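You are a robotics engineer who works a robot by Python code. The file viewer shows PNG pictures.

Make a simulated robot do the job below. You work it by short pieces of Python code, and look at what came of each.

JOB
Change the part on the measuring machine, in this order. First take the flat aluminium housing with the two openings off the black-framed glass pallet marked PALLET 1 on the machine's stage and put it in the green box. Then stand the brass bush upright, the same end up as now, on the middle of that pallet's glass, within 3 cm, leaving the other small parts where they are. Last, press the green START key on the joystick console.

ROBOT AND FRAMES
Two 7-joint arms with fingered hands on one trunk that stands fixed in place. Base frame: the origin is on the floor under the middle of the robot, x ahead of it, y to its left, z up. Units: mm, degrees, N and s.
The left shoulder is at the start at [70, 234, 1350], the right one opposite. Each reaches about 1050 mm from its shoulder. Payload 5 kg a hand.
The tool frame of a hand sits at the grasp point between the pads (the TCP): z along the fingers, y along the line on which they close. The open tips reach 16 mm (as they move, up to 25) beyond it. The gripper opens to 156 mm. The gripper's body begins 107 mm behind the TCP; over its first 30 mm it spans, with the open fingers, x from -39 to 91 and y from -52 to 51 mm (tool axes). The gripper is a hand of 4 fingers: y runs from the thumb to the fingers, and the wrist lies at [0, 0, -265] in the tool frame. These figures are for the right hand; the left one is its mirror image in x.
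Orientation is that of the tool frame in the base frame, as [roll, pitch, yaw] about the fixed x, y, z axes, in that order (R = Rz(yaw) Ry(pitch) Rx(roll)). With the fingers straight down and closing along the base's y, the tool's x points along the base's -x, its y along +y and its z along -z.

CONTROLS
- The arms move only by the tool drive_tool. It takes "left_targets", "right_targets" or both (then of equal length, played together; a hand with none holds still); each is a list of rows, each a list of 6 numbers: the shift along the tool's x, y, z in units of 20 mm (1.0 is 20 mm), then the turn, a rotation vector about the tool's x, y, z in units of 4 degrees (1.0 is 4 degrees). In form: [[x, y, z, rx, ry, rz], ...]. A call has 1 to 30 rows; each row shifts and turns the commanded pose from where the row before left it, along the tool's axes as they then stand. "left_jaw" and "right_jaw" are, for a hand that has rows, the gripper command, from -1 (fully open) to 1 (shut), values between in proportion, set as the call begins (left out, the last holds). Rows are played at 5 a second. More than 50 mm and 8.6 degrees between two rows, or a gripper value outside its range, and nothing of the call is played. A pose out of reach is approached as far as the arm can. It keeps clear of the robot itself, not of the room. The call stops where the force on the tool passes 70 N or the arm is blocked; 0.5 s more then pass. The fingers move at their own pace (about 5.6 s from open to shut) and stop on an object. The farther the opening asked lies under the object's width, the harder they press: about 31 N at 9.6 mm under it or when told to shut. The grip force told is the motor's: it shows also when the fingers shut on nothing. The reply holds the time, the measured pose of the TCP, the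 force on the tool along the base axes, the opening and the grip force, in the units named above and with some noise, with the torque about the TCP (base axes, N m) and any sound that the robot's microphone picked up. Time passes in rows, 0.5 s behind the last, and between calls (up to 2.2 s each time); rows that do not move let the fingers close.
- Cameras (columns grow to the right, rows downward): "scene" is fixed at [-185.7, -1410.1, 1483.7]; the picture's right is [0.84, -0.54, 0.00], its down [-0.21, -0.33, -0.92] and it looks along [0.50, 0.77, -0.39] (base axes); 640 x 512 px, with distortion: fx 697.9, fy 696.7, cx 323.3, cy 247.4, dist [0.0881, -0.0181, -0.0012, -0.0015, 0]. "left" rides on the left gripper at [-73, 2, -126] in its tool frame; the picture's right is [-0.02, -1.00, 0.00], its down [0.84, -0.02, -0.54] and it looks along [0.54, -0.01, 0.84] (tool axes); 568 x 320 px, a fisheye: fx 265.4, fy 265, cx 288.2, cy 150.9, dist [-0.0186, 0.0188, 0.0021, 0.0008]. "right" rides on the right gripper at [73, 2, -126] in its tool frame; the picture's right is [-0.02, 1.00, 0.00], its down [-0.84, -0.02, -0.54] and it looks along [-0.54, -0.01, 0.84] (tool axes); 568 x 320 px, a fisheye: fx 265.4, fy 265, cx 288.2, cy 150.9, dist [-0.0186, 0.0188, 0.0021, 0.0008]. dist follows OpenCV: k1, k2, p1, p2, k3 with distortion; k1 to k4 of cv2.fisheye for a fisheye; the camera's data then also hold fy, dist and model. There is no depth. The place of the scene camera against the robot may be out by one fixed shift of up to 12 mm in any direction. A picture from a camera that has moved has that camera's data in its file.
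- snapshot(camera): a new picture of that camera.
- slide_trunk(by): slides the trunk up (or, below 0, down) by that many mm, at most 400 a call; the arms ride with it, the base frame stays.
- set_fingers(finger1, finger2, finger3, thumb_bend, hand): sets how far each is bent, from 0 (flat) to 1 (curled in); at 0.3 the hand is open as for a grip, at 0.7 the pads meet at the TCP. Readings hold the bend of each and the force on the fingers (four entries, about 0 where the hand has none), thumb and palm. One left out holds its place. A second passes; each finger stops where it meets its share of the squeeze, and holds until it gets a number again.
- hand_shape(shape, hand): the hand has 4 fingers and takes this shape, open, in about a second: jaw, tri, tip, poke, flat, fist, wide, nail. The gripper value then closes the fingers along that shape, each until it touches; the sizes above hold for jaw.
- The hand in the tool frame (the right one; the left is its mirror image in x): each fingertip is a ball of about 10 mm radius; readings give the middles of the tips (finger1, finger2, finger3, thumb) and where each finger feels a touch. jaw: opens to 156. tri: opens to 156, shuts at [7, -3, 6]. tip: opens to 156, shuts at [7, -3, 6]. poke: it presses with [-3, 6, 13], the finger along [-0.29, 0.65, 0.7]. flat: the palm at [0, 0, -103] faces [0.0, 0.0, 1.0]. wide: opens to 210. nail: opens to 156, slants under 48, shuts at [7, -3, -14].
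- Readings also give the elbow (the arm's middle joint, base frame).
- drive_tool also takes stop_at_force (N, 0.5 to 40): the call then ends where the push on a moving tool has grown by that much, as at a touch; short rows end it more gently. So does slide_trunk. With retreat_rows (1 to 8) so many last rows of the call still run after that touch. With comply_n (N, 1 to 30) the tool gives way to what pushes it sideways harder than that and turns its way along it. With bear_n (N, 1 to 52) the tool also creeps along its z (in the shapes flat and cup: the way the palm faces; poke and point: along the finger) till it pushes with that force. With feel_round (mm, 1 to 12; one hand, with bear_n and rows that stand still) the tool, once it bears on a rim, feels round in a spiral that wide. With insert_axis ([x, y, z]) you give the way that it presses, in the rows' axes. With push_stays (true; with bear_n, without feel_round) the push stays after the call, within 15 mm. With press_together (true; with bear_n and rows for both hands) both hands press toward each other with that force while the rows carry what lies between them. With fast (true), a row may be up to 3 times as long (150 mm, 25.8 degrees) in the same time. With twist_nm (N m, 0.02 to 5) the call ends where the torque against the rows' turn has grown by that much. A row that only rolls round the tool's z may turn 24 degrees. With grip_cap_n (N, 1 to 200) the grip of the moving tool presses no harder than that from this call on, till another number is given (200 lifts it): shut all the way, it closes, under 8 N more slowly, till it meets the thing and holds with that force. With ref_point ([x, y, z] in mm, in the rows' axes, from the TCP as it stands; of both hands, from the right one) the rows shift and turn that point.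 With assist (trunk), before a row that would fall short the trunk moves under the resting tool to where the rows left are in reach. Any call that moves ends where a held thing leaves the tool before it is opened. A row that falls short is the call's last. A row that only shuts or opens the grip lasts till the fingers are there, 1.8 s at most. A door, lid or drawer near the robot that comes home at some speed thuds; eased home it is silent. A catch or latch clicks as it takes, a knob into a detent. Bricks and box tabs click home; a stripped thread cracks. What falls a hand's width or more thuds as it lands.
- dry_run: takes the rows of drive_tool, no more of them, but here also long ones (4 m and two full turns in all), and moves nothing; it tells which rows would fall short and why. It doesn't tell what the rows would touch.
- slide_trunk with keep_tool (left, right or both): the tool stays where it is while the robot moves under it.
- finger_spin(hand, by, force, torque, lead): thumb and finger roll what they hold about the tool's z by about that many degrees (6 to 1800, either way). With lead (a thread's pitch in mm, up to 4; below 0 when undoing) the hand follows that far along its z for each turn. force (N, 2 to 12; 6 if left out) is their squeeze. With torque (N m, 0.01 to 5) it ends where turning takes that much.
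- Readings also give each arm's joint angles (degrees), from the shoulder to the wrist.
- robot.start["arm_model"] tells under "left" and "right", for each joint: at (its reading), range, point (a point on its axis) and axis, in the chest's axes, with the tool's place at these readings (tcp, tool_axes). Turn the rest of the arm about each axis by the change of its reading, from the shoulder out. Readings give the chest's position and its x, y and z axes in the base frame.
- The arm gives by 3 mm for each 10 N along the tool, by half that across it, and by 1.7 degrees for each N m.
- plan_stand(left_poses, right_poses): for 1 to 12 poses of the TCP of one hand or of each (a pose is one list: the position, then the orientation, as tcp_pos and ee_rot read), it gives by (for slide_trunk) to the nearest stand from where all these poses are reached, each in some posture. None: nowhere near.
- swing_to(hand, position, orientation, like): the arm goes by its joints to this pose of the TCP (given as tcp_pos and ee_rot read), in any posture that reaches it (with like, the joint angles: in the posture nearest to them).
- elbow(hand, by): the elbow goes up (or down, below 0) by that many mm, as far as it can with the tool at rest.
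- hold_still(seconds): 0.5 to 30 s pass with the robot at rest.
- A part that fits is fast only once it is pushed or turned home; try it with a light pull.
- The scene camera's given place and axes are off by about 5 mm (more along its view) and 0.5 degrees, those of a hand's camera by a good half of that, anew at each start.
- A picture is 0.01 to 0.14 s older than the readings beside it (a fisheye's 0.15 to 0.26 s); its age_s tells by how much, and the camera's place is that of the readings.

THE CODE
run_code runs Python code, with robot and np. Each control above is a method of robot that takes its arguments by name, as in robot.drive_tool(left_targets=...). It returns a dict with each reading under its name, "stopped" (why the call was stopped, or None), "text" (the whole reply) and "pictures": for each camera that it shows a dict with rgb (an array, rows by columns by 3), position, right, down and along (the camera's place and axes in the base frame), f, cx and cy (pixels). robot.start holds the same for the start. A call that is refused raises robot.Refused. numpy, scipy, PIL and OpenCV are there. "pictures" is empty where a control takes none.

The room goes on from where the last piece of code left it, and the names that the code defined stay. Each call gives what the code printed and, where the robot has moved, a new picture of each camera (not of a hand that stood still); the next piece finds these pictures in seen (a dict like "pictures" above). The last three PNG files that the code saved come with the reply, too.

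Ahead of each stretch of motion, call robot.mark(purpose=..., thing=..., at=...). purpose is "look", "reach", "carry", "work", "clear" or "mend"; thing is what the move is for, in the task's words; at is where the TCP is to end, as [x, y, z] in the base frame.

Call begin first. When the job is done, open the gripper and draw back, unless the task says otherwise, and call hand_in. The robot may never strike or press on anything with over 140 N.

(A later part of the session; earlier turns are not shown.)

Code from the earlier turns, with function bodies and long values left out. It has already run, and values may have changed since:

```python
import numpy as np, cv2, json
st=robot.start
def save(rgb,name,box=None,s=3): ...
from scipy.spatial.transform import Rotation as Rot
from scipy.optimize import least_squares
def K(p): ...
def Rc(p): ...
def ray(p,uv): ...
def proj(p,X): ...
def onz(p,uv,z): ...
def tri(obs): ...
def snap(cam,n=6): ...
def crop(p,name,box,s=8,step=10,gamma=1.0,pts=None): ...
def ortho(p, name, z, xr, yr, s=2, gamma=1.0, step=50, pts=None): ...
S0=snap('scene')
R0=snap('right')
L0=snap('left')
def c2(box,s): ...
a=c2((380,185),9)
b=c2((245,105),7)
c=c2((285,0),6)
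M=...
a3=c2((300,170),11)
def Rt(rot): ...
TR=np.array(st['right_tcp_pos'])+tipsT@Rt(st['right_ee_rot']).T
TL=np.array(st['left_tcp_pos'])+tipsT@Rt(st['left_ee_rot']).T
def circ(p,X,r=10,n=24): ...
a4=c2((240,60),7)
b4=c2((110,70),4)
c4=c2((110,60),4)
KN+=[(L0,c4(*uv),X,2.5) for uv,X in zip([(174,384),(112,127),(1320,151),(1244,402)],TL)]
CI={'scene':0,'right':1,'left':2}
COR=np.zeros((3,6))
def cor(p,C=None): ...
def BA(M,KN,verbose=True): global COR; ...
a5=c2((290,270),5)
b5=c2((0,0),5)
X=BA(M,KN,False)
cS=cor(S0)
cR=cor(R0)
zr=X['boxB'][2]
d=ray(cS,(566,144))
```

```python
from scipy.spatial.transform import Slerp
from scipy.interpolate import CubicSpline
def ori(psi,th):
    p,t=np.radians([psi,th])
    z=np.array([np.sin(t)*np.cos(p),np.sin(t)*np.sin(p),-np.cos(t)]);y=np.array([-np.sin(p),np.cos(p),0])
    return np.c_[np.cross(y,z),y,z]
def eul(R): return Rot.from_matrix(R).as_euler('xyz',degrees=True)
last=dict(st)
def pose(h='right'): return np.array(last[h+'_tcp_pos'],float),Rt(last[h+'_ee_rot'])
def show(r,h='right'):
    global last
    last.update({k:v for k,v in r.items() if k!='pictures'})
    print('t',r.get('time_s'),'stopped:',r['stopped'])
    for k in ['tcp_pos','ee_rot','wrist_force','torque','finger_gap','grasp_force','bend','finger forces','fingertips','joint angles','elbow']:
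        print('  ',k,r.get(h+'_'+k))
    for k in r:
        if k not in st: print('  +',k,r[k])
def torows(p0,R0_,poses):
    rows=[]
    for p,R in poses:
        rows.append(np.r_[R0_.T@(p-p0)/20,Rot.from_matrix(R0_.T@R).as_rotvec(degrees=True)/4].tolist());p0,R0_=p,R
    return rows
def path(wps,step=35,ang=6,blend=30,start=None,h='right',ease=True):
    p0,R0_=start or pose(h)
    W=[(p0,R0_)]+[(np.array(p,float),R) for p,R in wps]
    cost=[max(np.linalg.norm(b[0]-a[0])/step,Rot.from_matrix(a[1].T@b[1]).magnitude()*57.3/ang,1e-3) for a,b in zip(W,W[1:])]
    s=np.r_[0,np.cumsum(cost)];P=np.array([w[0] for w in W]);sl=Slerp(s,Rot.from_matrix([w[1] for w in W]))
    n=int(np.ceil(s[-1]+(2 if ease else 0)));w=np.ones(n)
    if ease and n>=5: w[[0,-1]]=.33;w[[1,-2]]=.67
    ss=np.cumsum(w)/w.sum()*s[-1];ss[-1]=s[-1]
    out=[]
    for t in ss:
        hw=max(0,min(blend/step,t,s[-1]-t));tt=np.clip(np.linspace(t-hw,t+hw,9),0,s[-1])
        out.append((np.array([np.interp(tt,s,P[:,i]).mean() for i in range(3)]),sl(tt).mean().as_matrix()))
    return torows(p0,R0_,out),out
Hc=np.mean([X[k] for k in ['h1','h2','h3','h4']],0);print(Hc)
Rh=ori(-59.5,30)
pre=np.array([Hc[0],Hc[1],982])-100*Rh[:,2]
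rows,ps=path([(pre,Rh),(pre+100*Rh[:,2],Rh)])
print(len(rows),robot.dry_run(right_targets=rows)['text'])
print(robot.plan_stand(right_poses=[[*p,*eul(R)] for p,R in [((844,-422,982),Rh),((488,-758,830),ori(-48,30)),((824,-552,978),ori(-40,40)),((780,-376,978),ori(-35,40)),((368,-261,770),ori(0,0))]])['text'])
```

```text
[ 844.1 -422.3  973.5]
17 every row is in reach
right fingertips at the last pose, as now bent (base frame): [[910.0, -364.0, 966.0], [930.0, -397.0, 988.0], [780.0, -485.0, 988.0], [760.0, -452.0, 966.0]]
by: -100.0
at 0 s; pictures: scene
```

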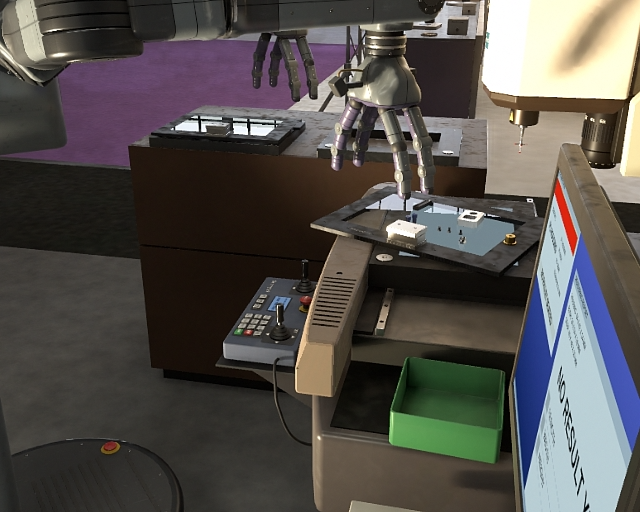

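```python
for p,R in [((844,-422,982),Rh),((488,-758,830),ori(-48,30)),((824,-552,978),ori(-40,40)),((780,-376,978),ori(-35,40)),((368,-261,770),ori(0,0))]:
    print(p,robot.plan_stand(right_poses=[[*p,*eul(R)]])['text'])
def dry(wps,h='right'):
    p0,R0_=pose(h)
    print(robot.dry_run(**{h+'_targets':torows(p0,R0_,[(np.array(p,float),R) for p,R in wps])})['text'])
dry([(pre,Rh),((844,-422,982),Rh),((820,-422,1050),Rh),((520,-720,1000),ori(-48,30)),((488,-758,830),ori(-48,30)),((500,-720,1020),ori(-48,30)),((780,-520,1050),ori(-40,40)),((824,-552,978),ori(-40,40)),((780,-376,978),ori(-35,40)),((700,-330,1080),ori(-35,40)),((380,-261,1020),ori(0,0)),((368,-261,770),ori(0,0))])
```

```text
(844, -422, 982) by: -100.0
(488, -758, 830) by: 0.0
(824, -552, 978) by: -100.0
(780, -376, 978) by: 0.0
(368, -261, 770) by: 0.0
every row is in reach
right fingertips at the last pose, as now bent (base frame): [[345.0, -174.0, 764.0], [389.0, -174.0, 764.0], [389.0, -348.0, 764.0], [345.0, -348.0, 764.0]]
at 0 s; pictures: scene
```

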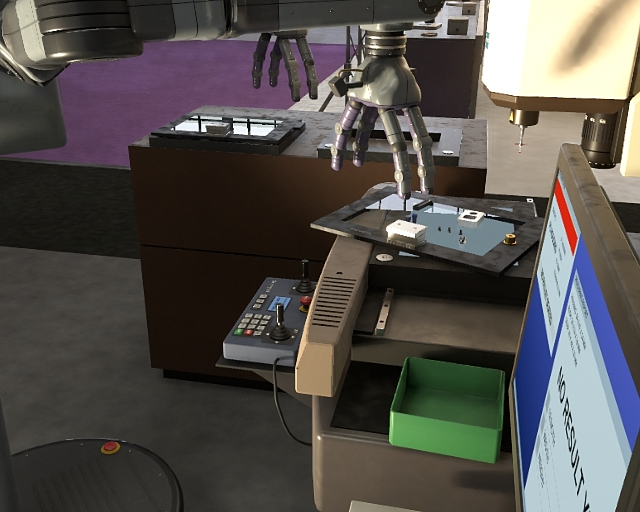

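```python
robot.mark(purpose="reach",thing="flat aluminium housing",at=[844,-422,982])
r=robot.hand_shape(shape='tip',hand='right');show(r)
jaw=lambda g:1-2*g/156
rows,ps=path([(pre,Rh)])
r=robot.drive_tool(right_targets=rows,right_jaw=jaw(88));show(r);print(r['text'])
```

```text
t 0.9 stopped: None
   tcp_pos [479.5, -569.9, 1166.3]
   ee_rot [-180.0, 0.0, -180.0]
   wrist_force [1.1, 0.6, -0.3]
   torque [-0.02, -0.04, 0.0]
   finger_gap 155.9
   grasp_force 0.1
   bend [0.3, 0.3, 0.3, 0.3]
   finger forces [0.0, 0.1, 0.1, 0.1, 0.0, 0.0]
   fingertips [[22.7, 86.5, 6.5], [-21.3, 87.2, 7.2], [-22.0, -87.2, 5.6], [22.2, -87.5, 5.5]]
   joint angles [36.0, 103.2, -34.8, 94.2, -79.3, 91.1, 86.6]
   elbow [54.7, -579.5, 1415.3]
t 4.2 stopped: None
   tcp_pos [817.1, -378.4, 1068.9]
   ee_rot [-179.6, 30.1, 120.7]
   wrist_force [0.1, -0.4, 0.2]
   torque [0.01, 0.02, 0.03]
   finger_gap 87.5
   grasp_force 0.1
   bend [0.48, 0.47, 0.47, 0.48]
   finger forces [0.1, 0.1, 0.0, 0.2, 0.1, 0.0]
   fingertips [[22.5, 52.7, 6.7], [-21.7, 53.0, 6.1], [-21.9, -54.2, 6.3], [22.3, -52.4, 7.9]]
   joint angles [64.1, 33.8, -44.3, 63.1, -153.2, 96.1, 159.8]
   elbow [356.6, -408.6, 1237.3]
  + right joints allow a turn about the tool's z of [10.0, -340.0]
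time_s: 4.2
left_tcp_pos: [616.5, -33.4, 1203.6]
left_ee_rot: [180.0, 0.0, -179.9]
left_wrist_force: [-0.2, -0.4, -0.5]
left_torque: [-0.01, -0.02, -0.01]
left_finger_gap: 156.0
left_grasp_force: 0.0
left_shape: jaw
left_bend: [0.3, 0.3, 0.3, 0.3]
left_finger forces: [0.0, 0.1, 0.0, 0.0, 0.0, 0.1]
left_fingertips: [[-22.3, 88.8, 5.9], [21.8, 87.2, 5.8], [22.2, -88.5, 6.0], [-21.8, -87.6, 6.4]]
left_joint angles: [91.5, 19.9, -76.2, 75.2, -92.3, 104.2, -34.7]
left_elbow: [410.8, 325.4, 1368.5]
right_tcp_pos: [817.1, -378.4, 1068.9]
right_ee_rot: [-179.6, 30.1, 120.7]
right_wrist_force: [0.1, -0.4, 0.2]
right_torque: [0.01, 0.02, 0.03]
right_finger_gap: 87.5
right_grasp_force: 0.1
right_shape: tip
right_bend: [0.48, 0.47, 0.47, 0.48]
right_finger forces: [0.1, 0.1, 0.0, 0.2, 0.1, 0.0]
right_fingertips: [[22.5, 52.7, 6.7], [-21.7, 53.0, 6.1], [-21.9, -54.2, 6.3], [22.3, -52.4, 7.9]]
right_joint angles: [64.1, 33.8, -44.3, 63.1, -153.2, 96.1, 159.8]
right_elbow: [356.6, -408.6, 1237.3]
right joints allow a turn about the tool's z of: [10.0, -340.0]
trunk travel left (down, up): [-736.0, 204.0]
chest position: [-0.0, 0.7, 1349.2]
chest axes: [[1.0, 0.0, -0.0002], [0.0, 1.0, 0.0001], [0.0002, -0.0001, 1.0]]
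at 4 s; pictures: scene, right
```

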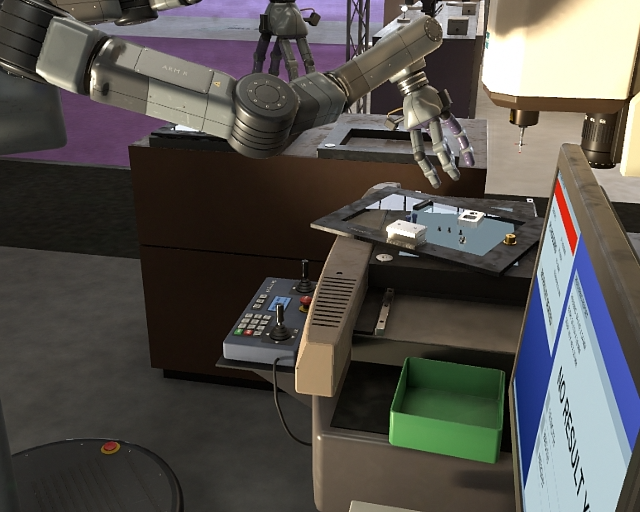

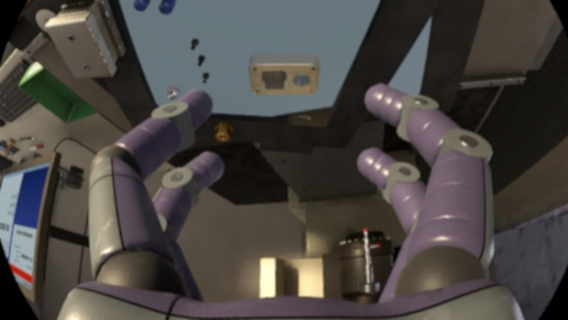

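```python
R1=snap('right');R1['cam']='right';S1=snap('scene');S1['cam']='scene'
nm=['h1','h2','h3','h4','h_big','h_small','s1','s2','s3','nut','bushtop','bushbase','glassFR','glassNR','hole1','hole2','blue1top','blue2top']
crop(R1,'a.png',(120,0,350,150),7,gamma=.7,pts=proj(cor(R1),[X[k] for k in nm]))
crop(R1,'b.png',(240,195,420,315),7,gamma=.6)
crop(S1,'c.png',(370,0,560,260),5,gamma=.7)
```

```text
at 4 s; pictures: a.png, b.png, c.png
```

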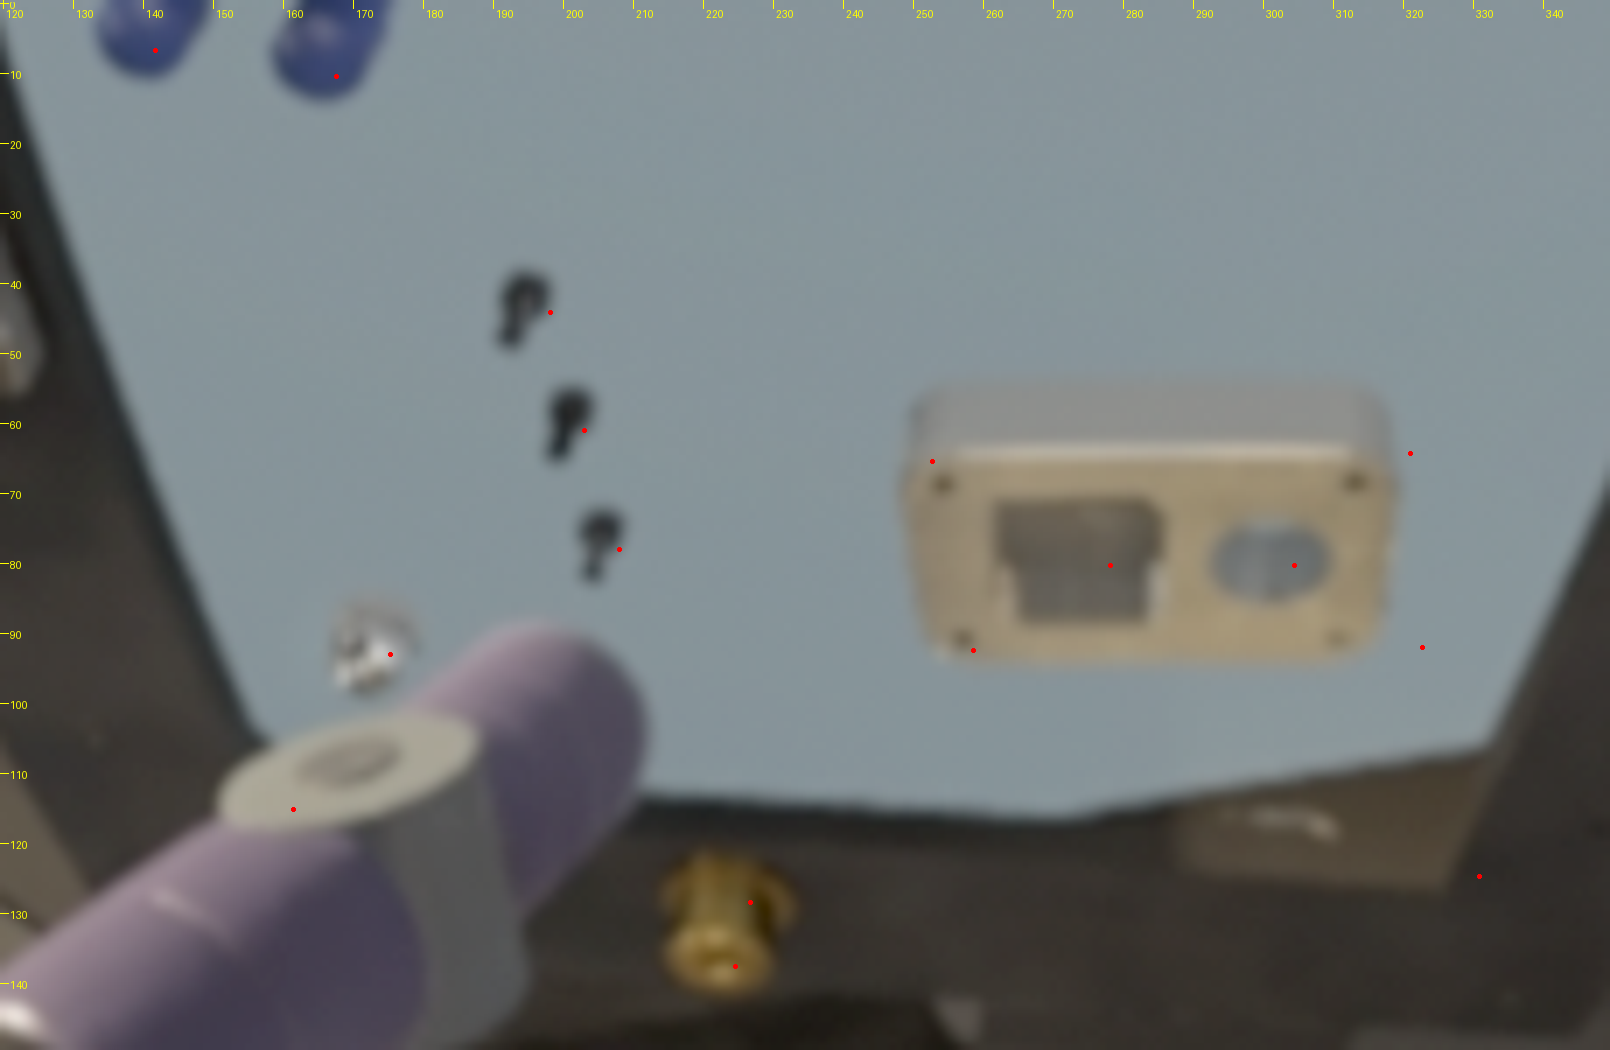

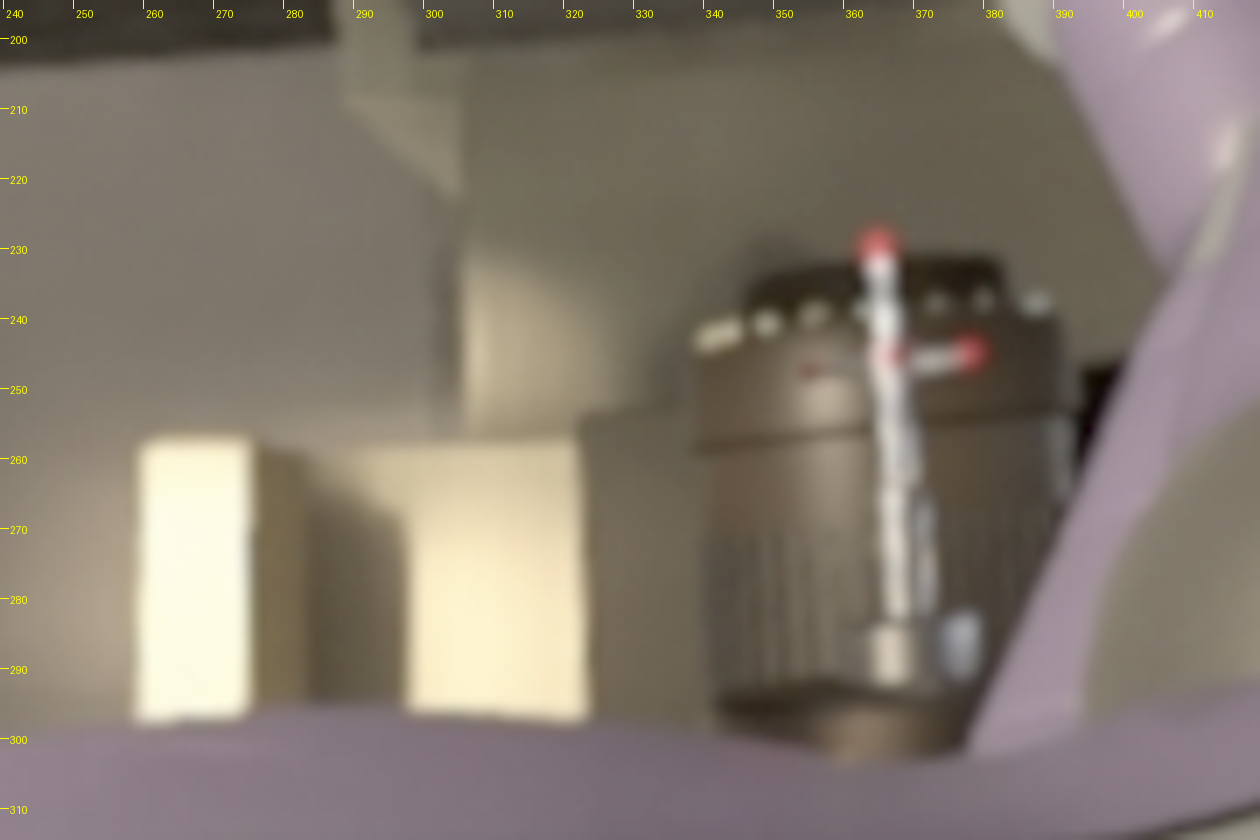

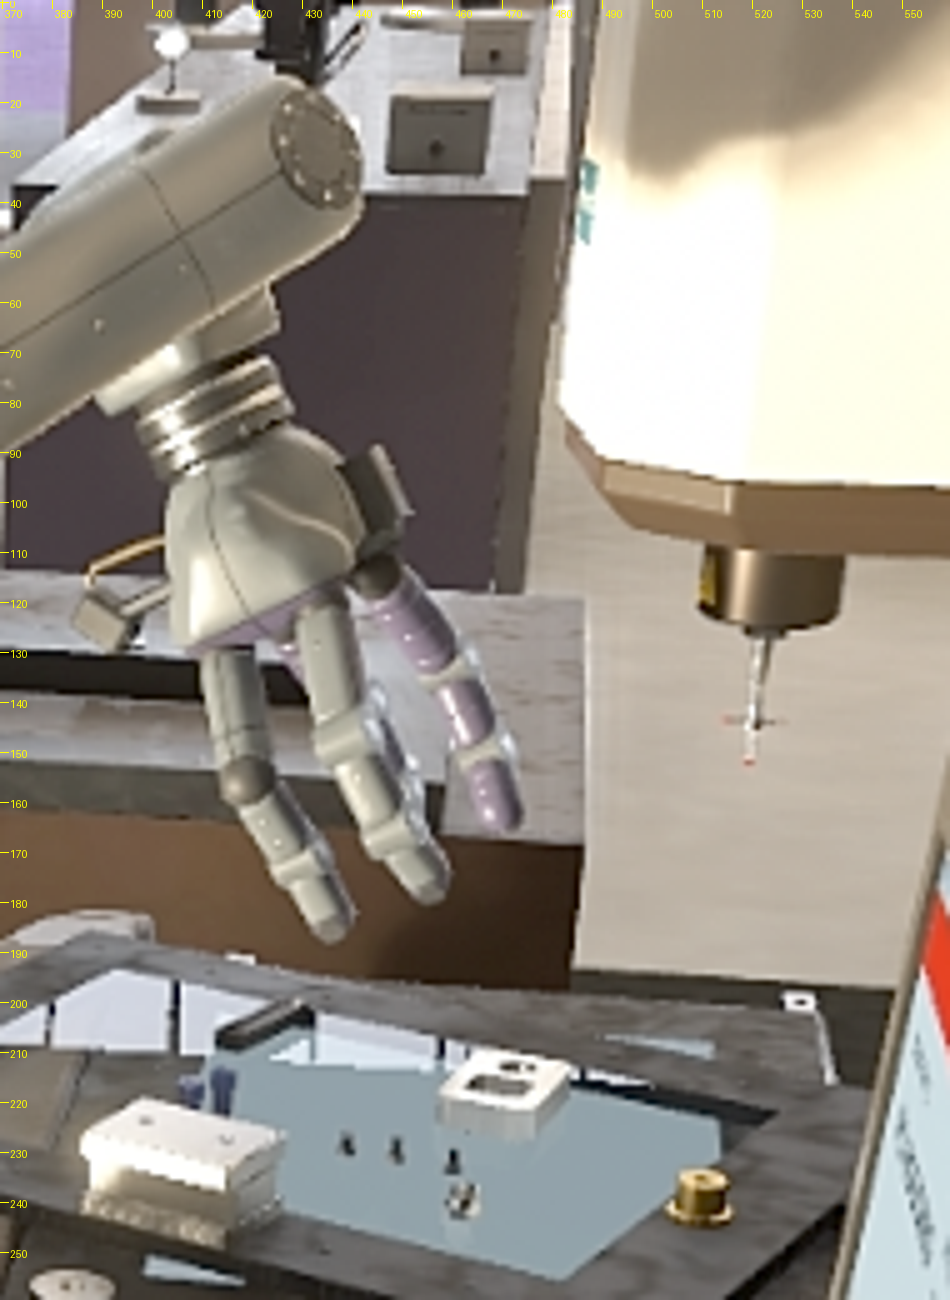

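```python
d1=c2((120,0),7);d2=c2((240,195),7);a6=c2((440,0),6);a7=c2((370,0),5)
for k,uv in dict(h_big=(1080,562),h_small=(1271,561),s1=(519,311),s2=(566,424),s3=(598,544),nut=(370,645),bushtop=(720,962),bushbase=(728,898),glassFR=(1447,889)).items(): M[k].append((R1,d1(*uv)))
M['probe']=[(S0,a6(479,914)),(R1,d2(876,246))]
for k in ['h1','h2','h3','h4']: M.pop(k)
p,R=pose();T=p+np.array([[22,53.2,6],[-22,53.2,6],[-22,-53.2,6],[22,-53.2,6]])@R.T
print(proj(cor(S1),T),[a7(*uv) for uv in [(497,805),(425,877),(330,917)]])
KN+=[(S1,a7(*uv),Y,1.0) for uv,Y in zip([(497,805),(425,877),(330,917)],T[1:])]
X=BA(M,KN,True)
ortho(cor(R1),'a.png',X['h_small'][2],(780,900),(-480,-360),8,step=10,gamma=.8)
ortho(cor(R1),'b.png',958,(640,980),(-620,-300),3,step=20,gamma=.6)
crop(R1,'c.png',(150,60,440,210),5,pts=np.vstack([circ(cor(R1),Y) for Y in T]),gamma=.7)
```

```text
[[449.9 168.9]
 [468.1 161.3]
 [453.5 174. ]
 [434.4 181.8]] [(468.9, 160.5), (454.5, 174.9), (435.5, 182.9)]
[[9.22, -2.82, 2.65, -0.2, -0.16, 0.46], [0.26, 0.22, -6.95, -0.03, -0.05, -0.24], [-0.82, 2.79, 3.12, 0.44, -0.12, -0.13]] 21.77844419784344
hole1 [ 647.7 -422.5  996.1] [[0.3, -0.1], [0.1, -0.1], [-0.0, 0.0]]
hole2 [ 660.6 -455.4  996.3] [[0.0, -0.1], [-0.1, -0.1], [-0.1, -0.0]]
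disc [ 588.6 -455.   950.2] [[0.1, 0.2], [0.2, 0.0], [0.2, 0.0]]
nut [ 745.5 -499.5  967.4] [[0.0, -0.1], [0.1, -0.5], [-0.2, 0.1], [0.2, 0.3]]
bushtop [ 821.  -550.9  977.8] [[-0.0, 0.1], [0.1, 0.0], [-0.0, 0.1]]
bushbase [ 821.2 -550.9  964.2] [[-0.3, 0.1], [-0.1, -0.1], [0.1, 0.2]]
glassNR [ 734.3 -565.4  959.5] [[-0.3, 0.3], [-0.1, 0.4]]
glassFR [ 937.3 -486.6  962.9] [[-0.1, -0.5], [-0.7, 0.3], [-0.0, -0.4]]
palNR [ 705.  -635.9  960.4] [[-0.0, 0.0], [-0.0, 0.0]]
h_big [ 832.6 -427.8  975.8] [[-0.0, -0.2], [-0.1, -0.3], [0.1, 0.1]]
h_small [ 854.7 -415.3  975.9] [[-0.1, 0.0], [-0.1, -0.0], [0.0, 0.0]]
s1 [ 752.1 -425.3  965.5] [[0.1, -0.2], [-0.1, -0.2], [0.0, -0.1]]
s2 [ 763.1 -442.5  965.6] [[0.0, 0.1], [0.0, 0.1], [-0.0, -0.0]]
s3 [ 773.6 -464.1  965.7] [[-0.0, 0.0], [0.0, -0.0], [0.0, 0.0]]
blue1top [ 703.5 -382.1  988.4] [[0.0, 0.2], [-0.0, 0.4], [-0.2, 0.2]]
blue2top [ 723.1 -379.7  988.1] [[0.3, -0.2], [0.1, -0.3], [-0.0, 0.0]]
kg [ 368.8 -260.5  761.1] [[0.0, 0.0], [-0.0, 0.0]]
kr [ 383.8 -275.1  762.2] [[0.0, 0.0], [-0.0, 0.0]]
k43 [ 397.9 -289.6  763.2] [[0.1, 0.1], [-0.1, 0.2], [0.0, 0.1]]
k33 [ 414.3 -272.8  763. ] [[-0.0, 0.1], [0.1, 0.0], [0.1, 0.1]]
k32 [ 399.6 -258.5  762.5] [[-0.1, 0.2], [0.1, 0.1], [0.1, 0.2]]
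k23 [ 430.7 -256.5  763.1] [[-0.0, 0.1], [0.0, 0.1], [0.0, 0.1]]
k22 [ 416.1 -242.3  762.6] [[-0.1, 0.1], [0.1, 0.0], [0.1, 0.1]]
k21 [ 401.9 -227.8  762.5] [[0.1, -0.0], [-0.1, 0.1], [-0.0, -0.0]]
k13 [ 447.  -240.4  762.7] [[0.1, 0.2], [0.1, 0.0], [0.2, -0.0]]
k12 [ 432.5 -225.9  762.8] [[-0.1, -0.0], [0.0, 0.0], [-0.1, 0.1]]
k11 [ 418.4 -211.2  762.4] [[-0.2, -0.1], [0.0, -0.1], [-0.2, -0.0]]
f1 [ 488.  -147.7  762.7] [[0.1, -0.0], [-0.1, 0.1], [-0.0, -0.0]]
f2 [ 470.7 -164.6  762.7] [[0.0, -0.1], [-0.0, -0.1], [-0.0, -0.1]]
f3 [ 453.2 -182.   762.4] [[-0.0, -0.1], [-0.0, 0.0], [-0.1, 0.0]]
dotZ [ 572.  -142.3  759.3] [[-0.0, -0.1], [0.0, -0.2], [-0.0, -0.2]]
dotA [ 416.7 -298.   759. ] [[-0.0, -0.1], [0.0, -0.1], [0.0, -0.2]]
dotB [ 454.4 -335.4  758.9] [[-0.1, -0.1], [-0.0, -0.1], [0.1, -0.2]]
dotC [ 416.8 -335.4  758.2] [[0.1, 0.0], [0.1, -0.1]]
dotD [ 454.7 -298.   760.2] [[0.0, -0.0], [0.0, -0.0]]
joyXY [ 435.2 -317.   830.3] [[-0.0, 0.1], [0.1, 0.1], [0.1, 0.1]]
joyZ [ 590.7 -161.4  831.4] [[-0.0, 0.4], [0.4, 0.3], [0.1, 0.1]]
glassNL [ 616.7 -265.8  959.6] [[-0.2, 0.0], [0.1, -0.1]]
palNL [ 553.5 -242.5  957.5] [[-0.0, -0.0], [0.0, -0.0]]
boxA [ 494.3 -646.1  860.4] [[0.4, -0.1], [0.2, -0.3]]
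boxB [ 599.3 -763.3  861.5] [[-0.1, 0.1], [-0.1, 0.2]]
boxC [ 484.5 -865.1  860.9] [[0.3, -0.1], [0.1, -0.4]]
boxfloorB [ 594.9 -761.5  806.6] [[-0.2, 0.1], [-0.1, 0.2]]
bar1 [ 489.9 -579.   898.6] [[0.1, -0.0], [0.1, -0.1], [-0.0, -0.0]]
bar2 [ 532.3 -536.5  898.6] [[-0.0, -0.1], [-0.0, -0.1], [0.1, -0.2]]
bar3 [ 575.4 -493.6  898.4] [[-0.1, 0.0], [-0.0, 0.0]]
monBL [ 469.5 -888.9  958.6] [[-0.4, 0.2], [-0.2, 0.5]]
probe [ 940.8 -444.  1103.2] [[0.0, -0.2], [-0.0, -0.1]]
[[0.4, -0.6], [0.3, -0.7], [0.5, 0.0], [0.3, 0.0], [0.2, 0.2], [0.2, 0.3], [0.2, 0.6], [0.2, 0.2], [0.1, -0.6], [-0.2, -0.7], [-3.4, -0.7], [-4.4, -0.1], [-1.0, -0.9], [-1.3, 0.5], [-0.8, 1.0], [-0.4, -0.2], [0.2, 1.0], [-0.1, -0.6], [-0.2, -0.8]]
at 4 s; pictures: a.png, b.png, c.png
```

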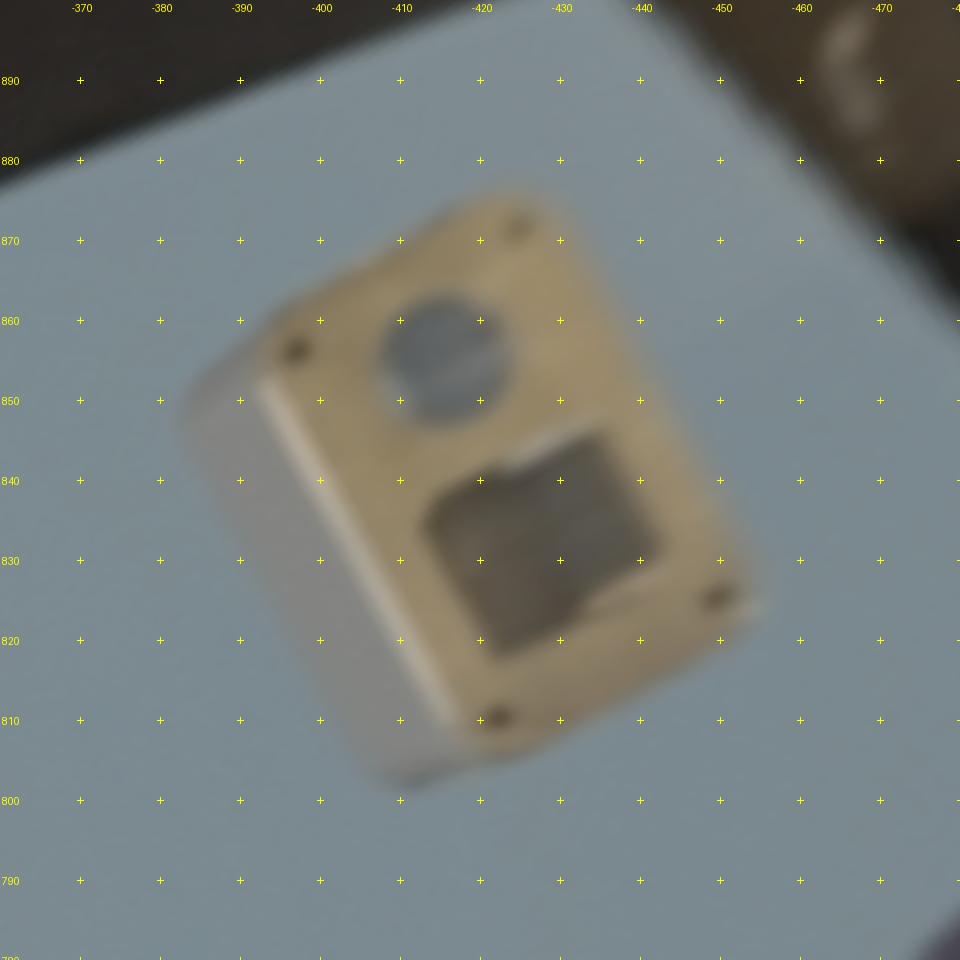

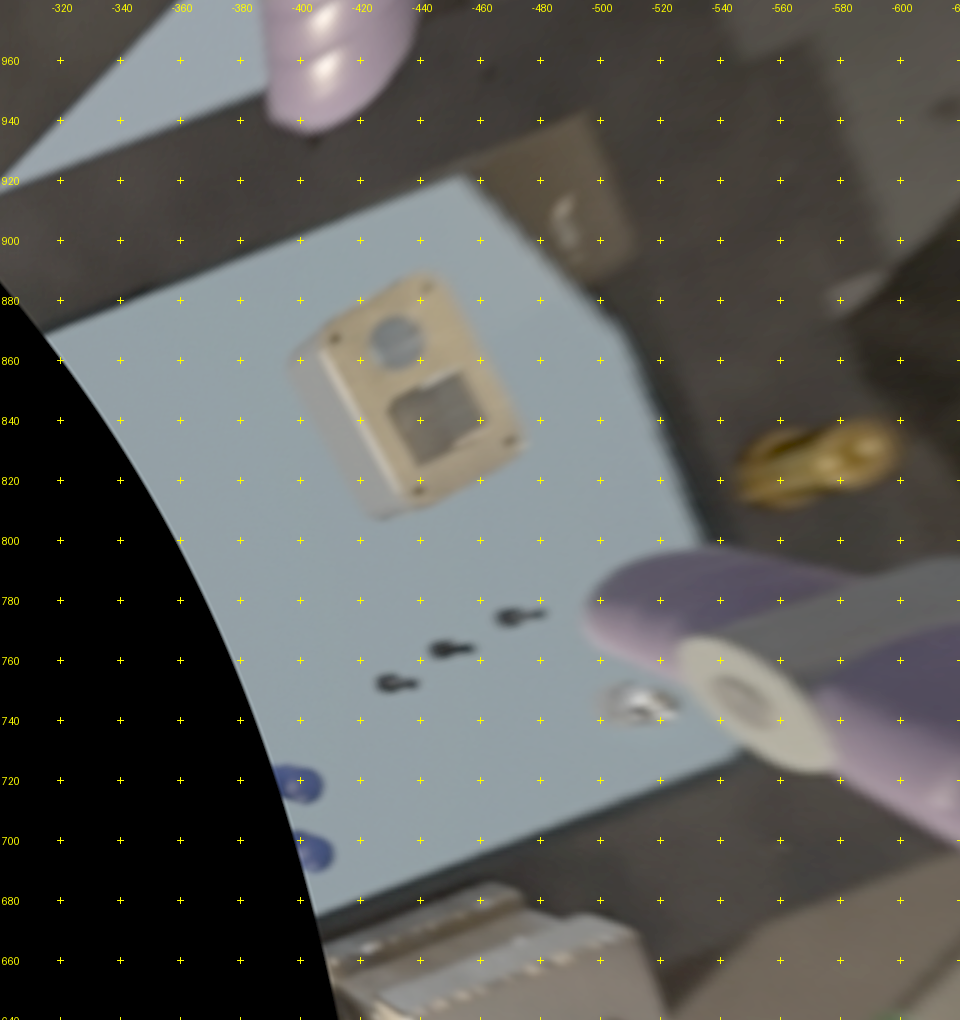

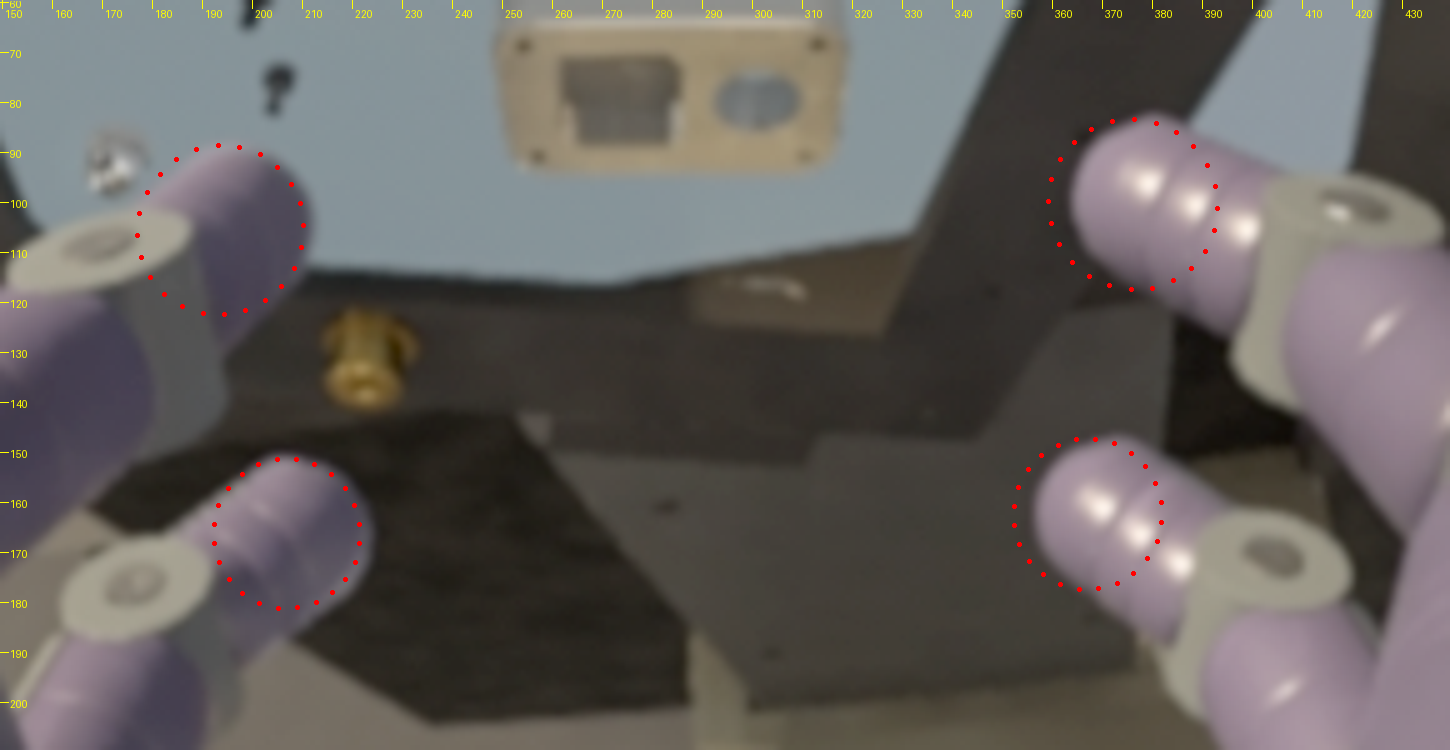

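```python
d3=c2((150,60),5)
KN+=[(R1,d3(*uv),Y,2.0) for uv,Y in zip([(1150,201),(1105,511),(296,533),(226,229)],T)]
X=BA(M,KN,False)
hs=onz(cor(R1),[d1(*uv) for uv in [(943,484),(1355,482),(1338,638),(963,639)]],X['h_small'][2]);Hc=hs.mean(0);print(Hc,hs)
G=np.array([22,0,6.])
Rh=ori(-61.5,30)
tg=np.array([Hc[0],Hc[1],979])-Rh@G
rows,ps=path([(tg+[-3,5,35],Rh),(tg,Rh)],step=20)
print(tg,robot.dry_run(right_targets=rows)['text'])
robot.mark(purpose="reach",thing="flat aluminium housing",at=(tg-[0,0,7]).tolist())
r=robot.drive_tool(right_targets=rows,right_jaw=jaw(82));show(r)
R2=snap('right');R2['cam']='right';S2=snap('scene');S2['cam']='scene'
crop(R2,'a.png',(150,20,440,210),5,gamma=.7,pts=proj(cor(R2),np.r_[hs,[Hc]]))
crop(S2,'b.png',(400,150,540,260),9,gamma=.8)
```

```text
[[9.93, -3.04, 2.6, -0.19, -0.14, 0.44], [-0.86, 0.43, -6.53, -0.07, -0.14, -0.24], [-0.83, 2.78, 3.13, 0.47, -0.15, -0.15]] 23.561417678382888
[ 840.2 -423.8  975.9] [[ 809.7 -422.7  975.9]
 [ 855.5 -397.6  975.9]
 [ 870.8 -425.   975.9]
 [ 824.7 -450.   975.9]]
[ 847.8 -437.9  995.2] every row is in reach
right fingertips at the last pose, as now bent (base frame): [[888.0, -398.0, 979.0], [906.0, -432.0, 1001.0], [812.0, -483.0, 1000.0], [795.0, -449.0, 977.0]]
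t 6.4 stopped: None
   tcp_pos [849.7, -437.7, 992.5]
   ee_rot [179.6, 29.7, 118.2]
   wrist_force [-0.2, -0.1, 0.0]
   torque [0.0, 0.0, -0.02]
   finger_gap 81.3
   grasp_force 0.2
   bend [0.49, 0.49, 0.49, 0.49]
   finger forces [0.0, 0.0, 0.0, 0.0, 0.1, 0.0]
   fingertips [[22.2, 50.4, 6.5], [-21.9, 49.9, 6.2], [-22.3, -49.0, 5.8], [22.2, -50.0, 6.9]]
   joint angles [65.6, 30.9, -47.5, 45.3, -152.5, 82.3, 157.6]
   elbow [362.8, -392.8, 1242.3]
  + right joints allow a turn about the tool's z of [10.0, -330.0]
at 6 s; pictures: scene, right, a.png, b.png
```

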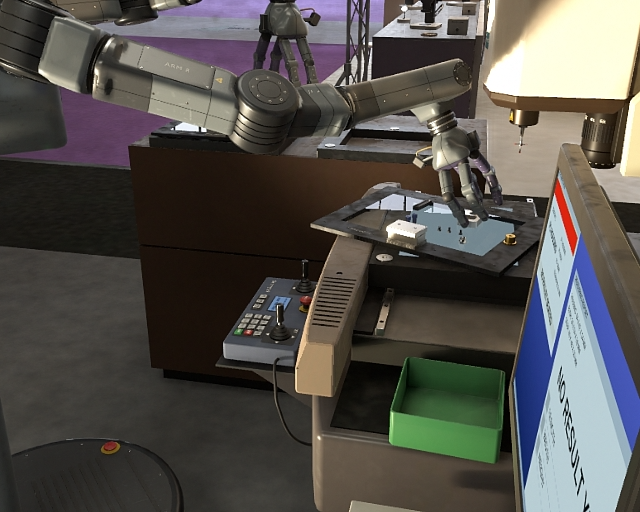

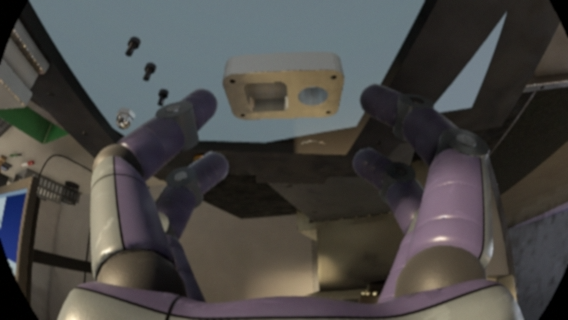

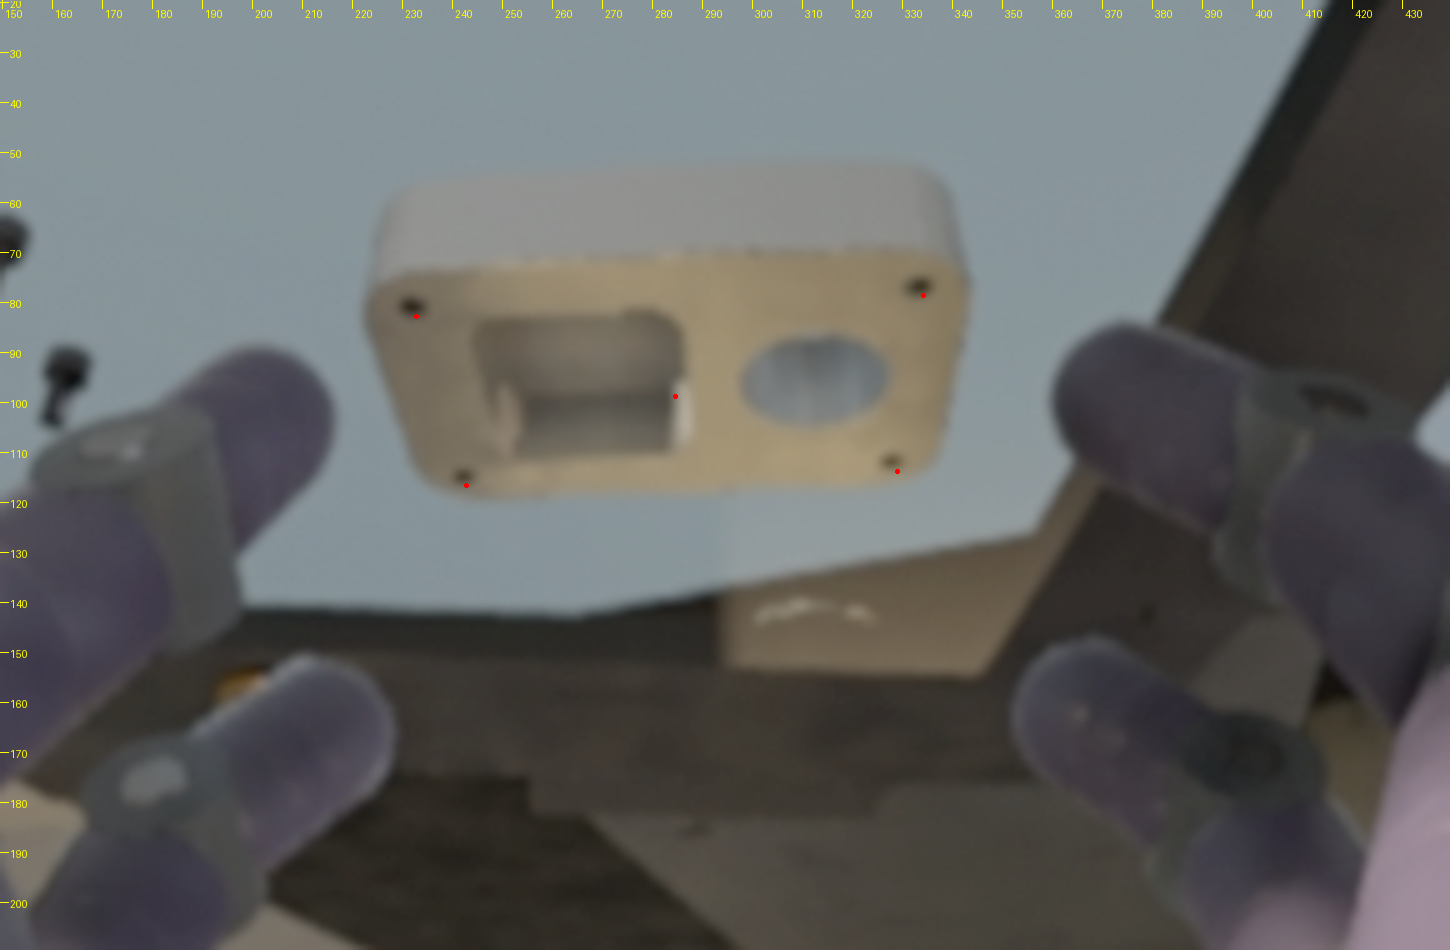

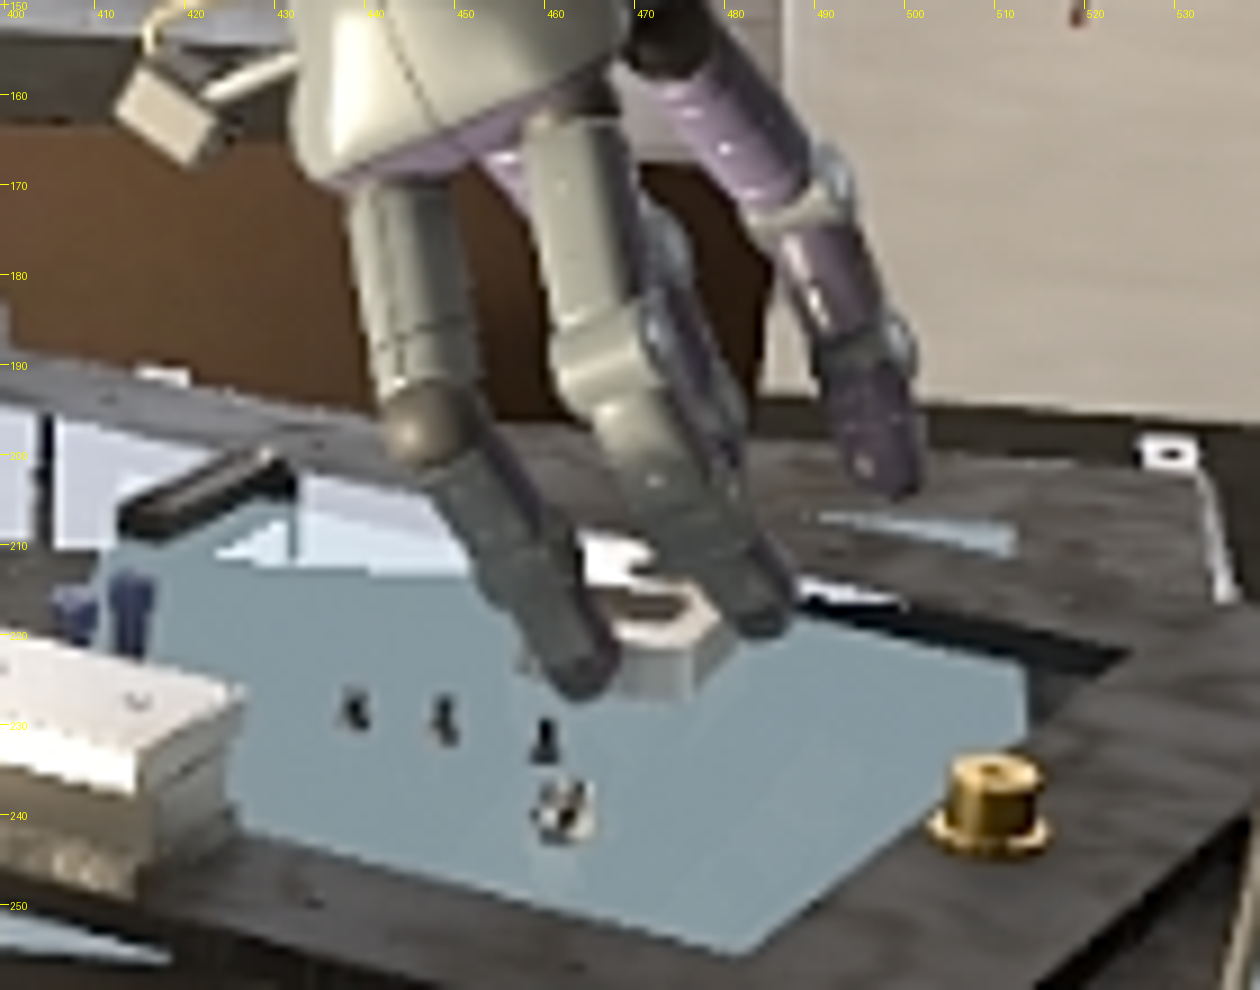

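```python
def integ(p,R,rows):
    for w in rows:
        p=p+R@np.array(w[:3])*20;R=R@Rot.from_rotvec(np.array(w[3:])*4,degrees=True).as_matrix()
    return p,R
CMD=integ(pre,ori(-59.5,30),rows);print(CMD[0],eul(CMD[1]))
d4=c2((150,20),5)
for i,(u1,u2) in enumerate(zip([(943,484),(1355,482),(1338,638),(963,639)],[(412,306),(918,286),(891,461),(463,476)])): M['hc%d'%i]=[(R1,d1(*u1)),(R2,d4(*u2))]
M['h_small'].append((R2,d4(815,382)));M['s3'].append((R2,d4(61,388)));M['glassFR'].append((R2,d4(980,678)))
X=BA(M,KN,False)
for k in ['hc0','hc1','hc2','hc3','h_small','s3','glassFR','bushtop','bushbase','kg']: print(k,X[k],[np.round(proj(cor(p),X[k])-uv,1).tolist() for p,uv in M[k]])
zt=np.mean([X['hc%d'%i][2] for i in range(4)])
hs=onz(cor(R2),[d4(*uv) for uv in [(412,306),(918,286),(891,461),(463,476)]],zt);Hc=hs.mean(0);print(Hc,hs)
e=onz(cor(R2),d4(670,254),zt)
for h in (12,14,16): print(h,proj(cor(R2),e-[0,0,h]),d4(670,165))
p,R=pose();print(p+R@G, R.T@(Hc-p), R2['position'],p+R@[73,2,-126])
```

```text
[ 849.7 -438.4  994.8] [179.6  29.9 118.3]
[[9.53, -4.75, -0.37, -0.09, -0.13, 0.36], [-0.13, 1.32, -7.33, -0.32, 0.04, -0.21], [-0.74, 2.5, 3.28, 0.59, -0.14, -0.17]] 30.871761992102698
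hc0 [ 809.1 -422.3  975.2] [[-0.1, -0.5], [0.1, 0.3]]
hc1 [ 858.7 -401.4  970.1] [[0.2, -0.3], [-0.1, 0.2]]
hc2 [ 875.2 -431.   969.1] [[-0.0, 0.0], [0.0, -0.0]]
hc3 [ 824.9 -452.2  973.3] [[-0.3, -0.3], [0.2, 0.2]]
h_small [ 854.2 -416.3  974.6] [[-0.0, 0.1], [0.0, 0.2], [-0.2, -0.3], [0.1, 0.2]]
s3 [ 772.2 -465.   964.9] [[-0.3, 0.1], [0.2, -0.1], [-0.4, -0.1], [0.4, 0.2]]
glassFR [ 935.9 -488.1  961.8] [[-0.2, -0.4], [-0.8, 0.5], [-1.0, -0.4], [0.6, -0.0]]
bushtop [ 820.1 -551.9  976.9] [[-0.1, 0.2], [0.0, 0.1], [-0.0, 0.0]]
bushbase [ 820.3 -552.   963.2] [[-0.3, 0.2], [-0.1, -0.0], [0.1, 0.2]]
kg [ 366.9 -261.2  760.9] [[0.0, 0.0], [-0.0, 0.0]]
[ 841.3 -426.8  971.9] [[ 809.8 -425.8  971.9]
 [ 857.4 -399.7  971.9]
 [ 872.7 -428.   971.9]
 [ 825.2 -453.9  971.9]]
12 [283.3  55.1] (283.5, 52.5)
14 [283.3  52.7] (283.5, 52.5)
16 [283.2  50.4] (283.5, 52.5)
[ 842.1 -423.5  976.4] [22.  -2.4 11.1] [ 790.9 -325.5 1065. ] [ 791.2 -326.3 1065.8]
at 6 s; pictures: none, as the robot has not moved
```

```python
def rel(d,n,h='right'):
    p,R=pose(h);return [np.r_[R.T@np.array(d,float)/n/20,0,0,0].tolist()]*n
def drive(rows,**kw):
    global CMD
    r=robot.drive_tool(right_targets=rows,**kw);show(r)
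    CMD=integ(*CMD,rows) if not r['stopped'] else pose()
    p,R=pose();print('   cmd',CMD[0],eul(CMD[1]),'pinch',p+R@G)
    return r
r=drive(rel([-1.8,-1.2,-2],1)+rel([0,0,-8.4],7),stop_at_force=2.5)
```

```text
t 8.1 stopped: stopped in row 6 (right hand): the force on the tool changed by as much as was asked; the commanded pose now lies on the row's line, as far along as the tool got
   tcp_pos [847.8, -437.9, 989.2]
   ee_rot [179.5, 29.7, 118.2]
   wrist_force [0.2, 0.0, 1.0]
   torque [0.0, -0.01, 0.02]
   finger_gap 81.6
   grasp_force 0.1
   bend [0.49, 0.49, 0.49, 0.49]
   finger forces [0.8, 0.0, 0.0, 0.0, 0.2, 0.0]
   fingertips [[21.9, 50.8, 6.9], [-21.9, 49.9, 6.2], [-22.3, -49.0, 5.8], [22.2, -50.0, 6.9]]
   joint angles [65.2, 31.2, -47.5, 45.7, -152.3, 82.0, 157.8]
   elbow [363.5, -395.4, 1241.0]
  + right_touch [[28.3, 52.4, 16.8], None, None, None]
  + right joints allow a turn about the tool's z of [10.0, -330.0]
  + stopped in row 6 (right hand) the force on the tool changed by as much as was asked; the commanded pose now lies on the row's line, as far along as the tool got
   cmd [ 847.8 -437.9  989.2] [179.5  29.7 118.2] pinch [ 840.2 -423.7  973.1]
at 8 s; pictures: scene, right
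```

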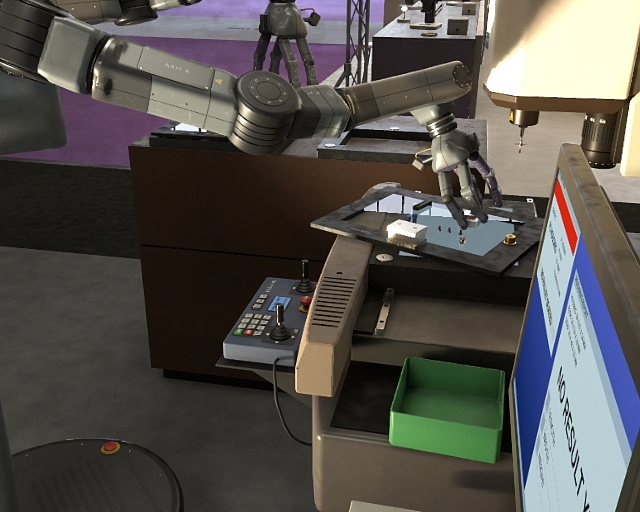

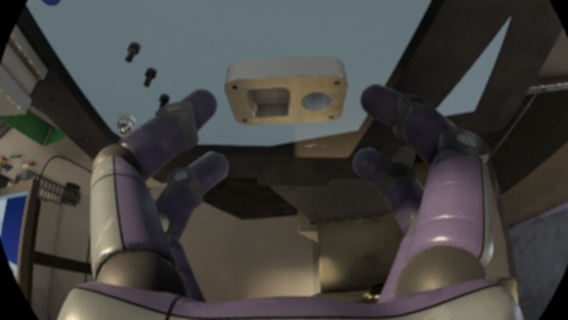

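```python
Z=[[0,0,0,0,0,0]]
r=drive(Z*4,right_jaw=jaw(48))
R3=snap('right',3);R3['cam']='right';S3=snap('scene',3)
crop(R3,'a.png',(150,20,440,210),4,gamma=.7)
crop(S3,'b.png',(400,150,540,260),7,gamma=.8)
```

```text
t 10.0 stopped: None
   tcp_pos [847.7, -437.7, 989.7]
   ee_rot [179.5, 29.8, 118.1]
   wrist_force [-0.9, 0.2, 2.8]
   torque [0.07, 0.04, 0.01]
   finger_gap 50.0
   grasp_force 13.9
   bend [0.54, 0.62, 0.62, 0.56]
   finger forces [10.3, 0.0, 0.1, 0.0, 10.5, 0.1]
   fingertips [[22.3, 39.4, 7.1], [-22.0, 25.6, 4.6], [-22.2, -27.0, 5.1], [22.5, -38.8, 8.0]]
   joint angles [65.2, 31.2, -47.5, 45.7, -152.3, 82.1, 157.8]
   elbow [363.5, -395.4, 1241.0]
  + left_mean force [-0.12, -0.15, -0.08]
  + right_mean force [-0.31, -0.05, 1.56]
  + right_touch [[22.5, 34.5, 8.4], None, None, [22.7, -31.7, 8.1]]
  + right joints allow a turn about the tool's z of [10.0, -330.0]
   cmd [ 847.8 -437.9  989.2] [179.5  29.7 118.2] pinch [ 840.2 -423.5  973.6]
at 10 s; pictures: scene, right, a.png, b.png
```

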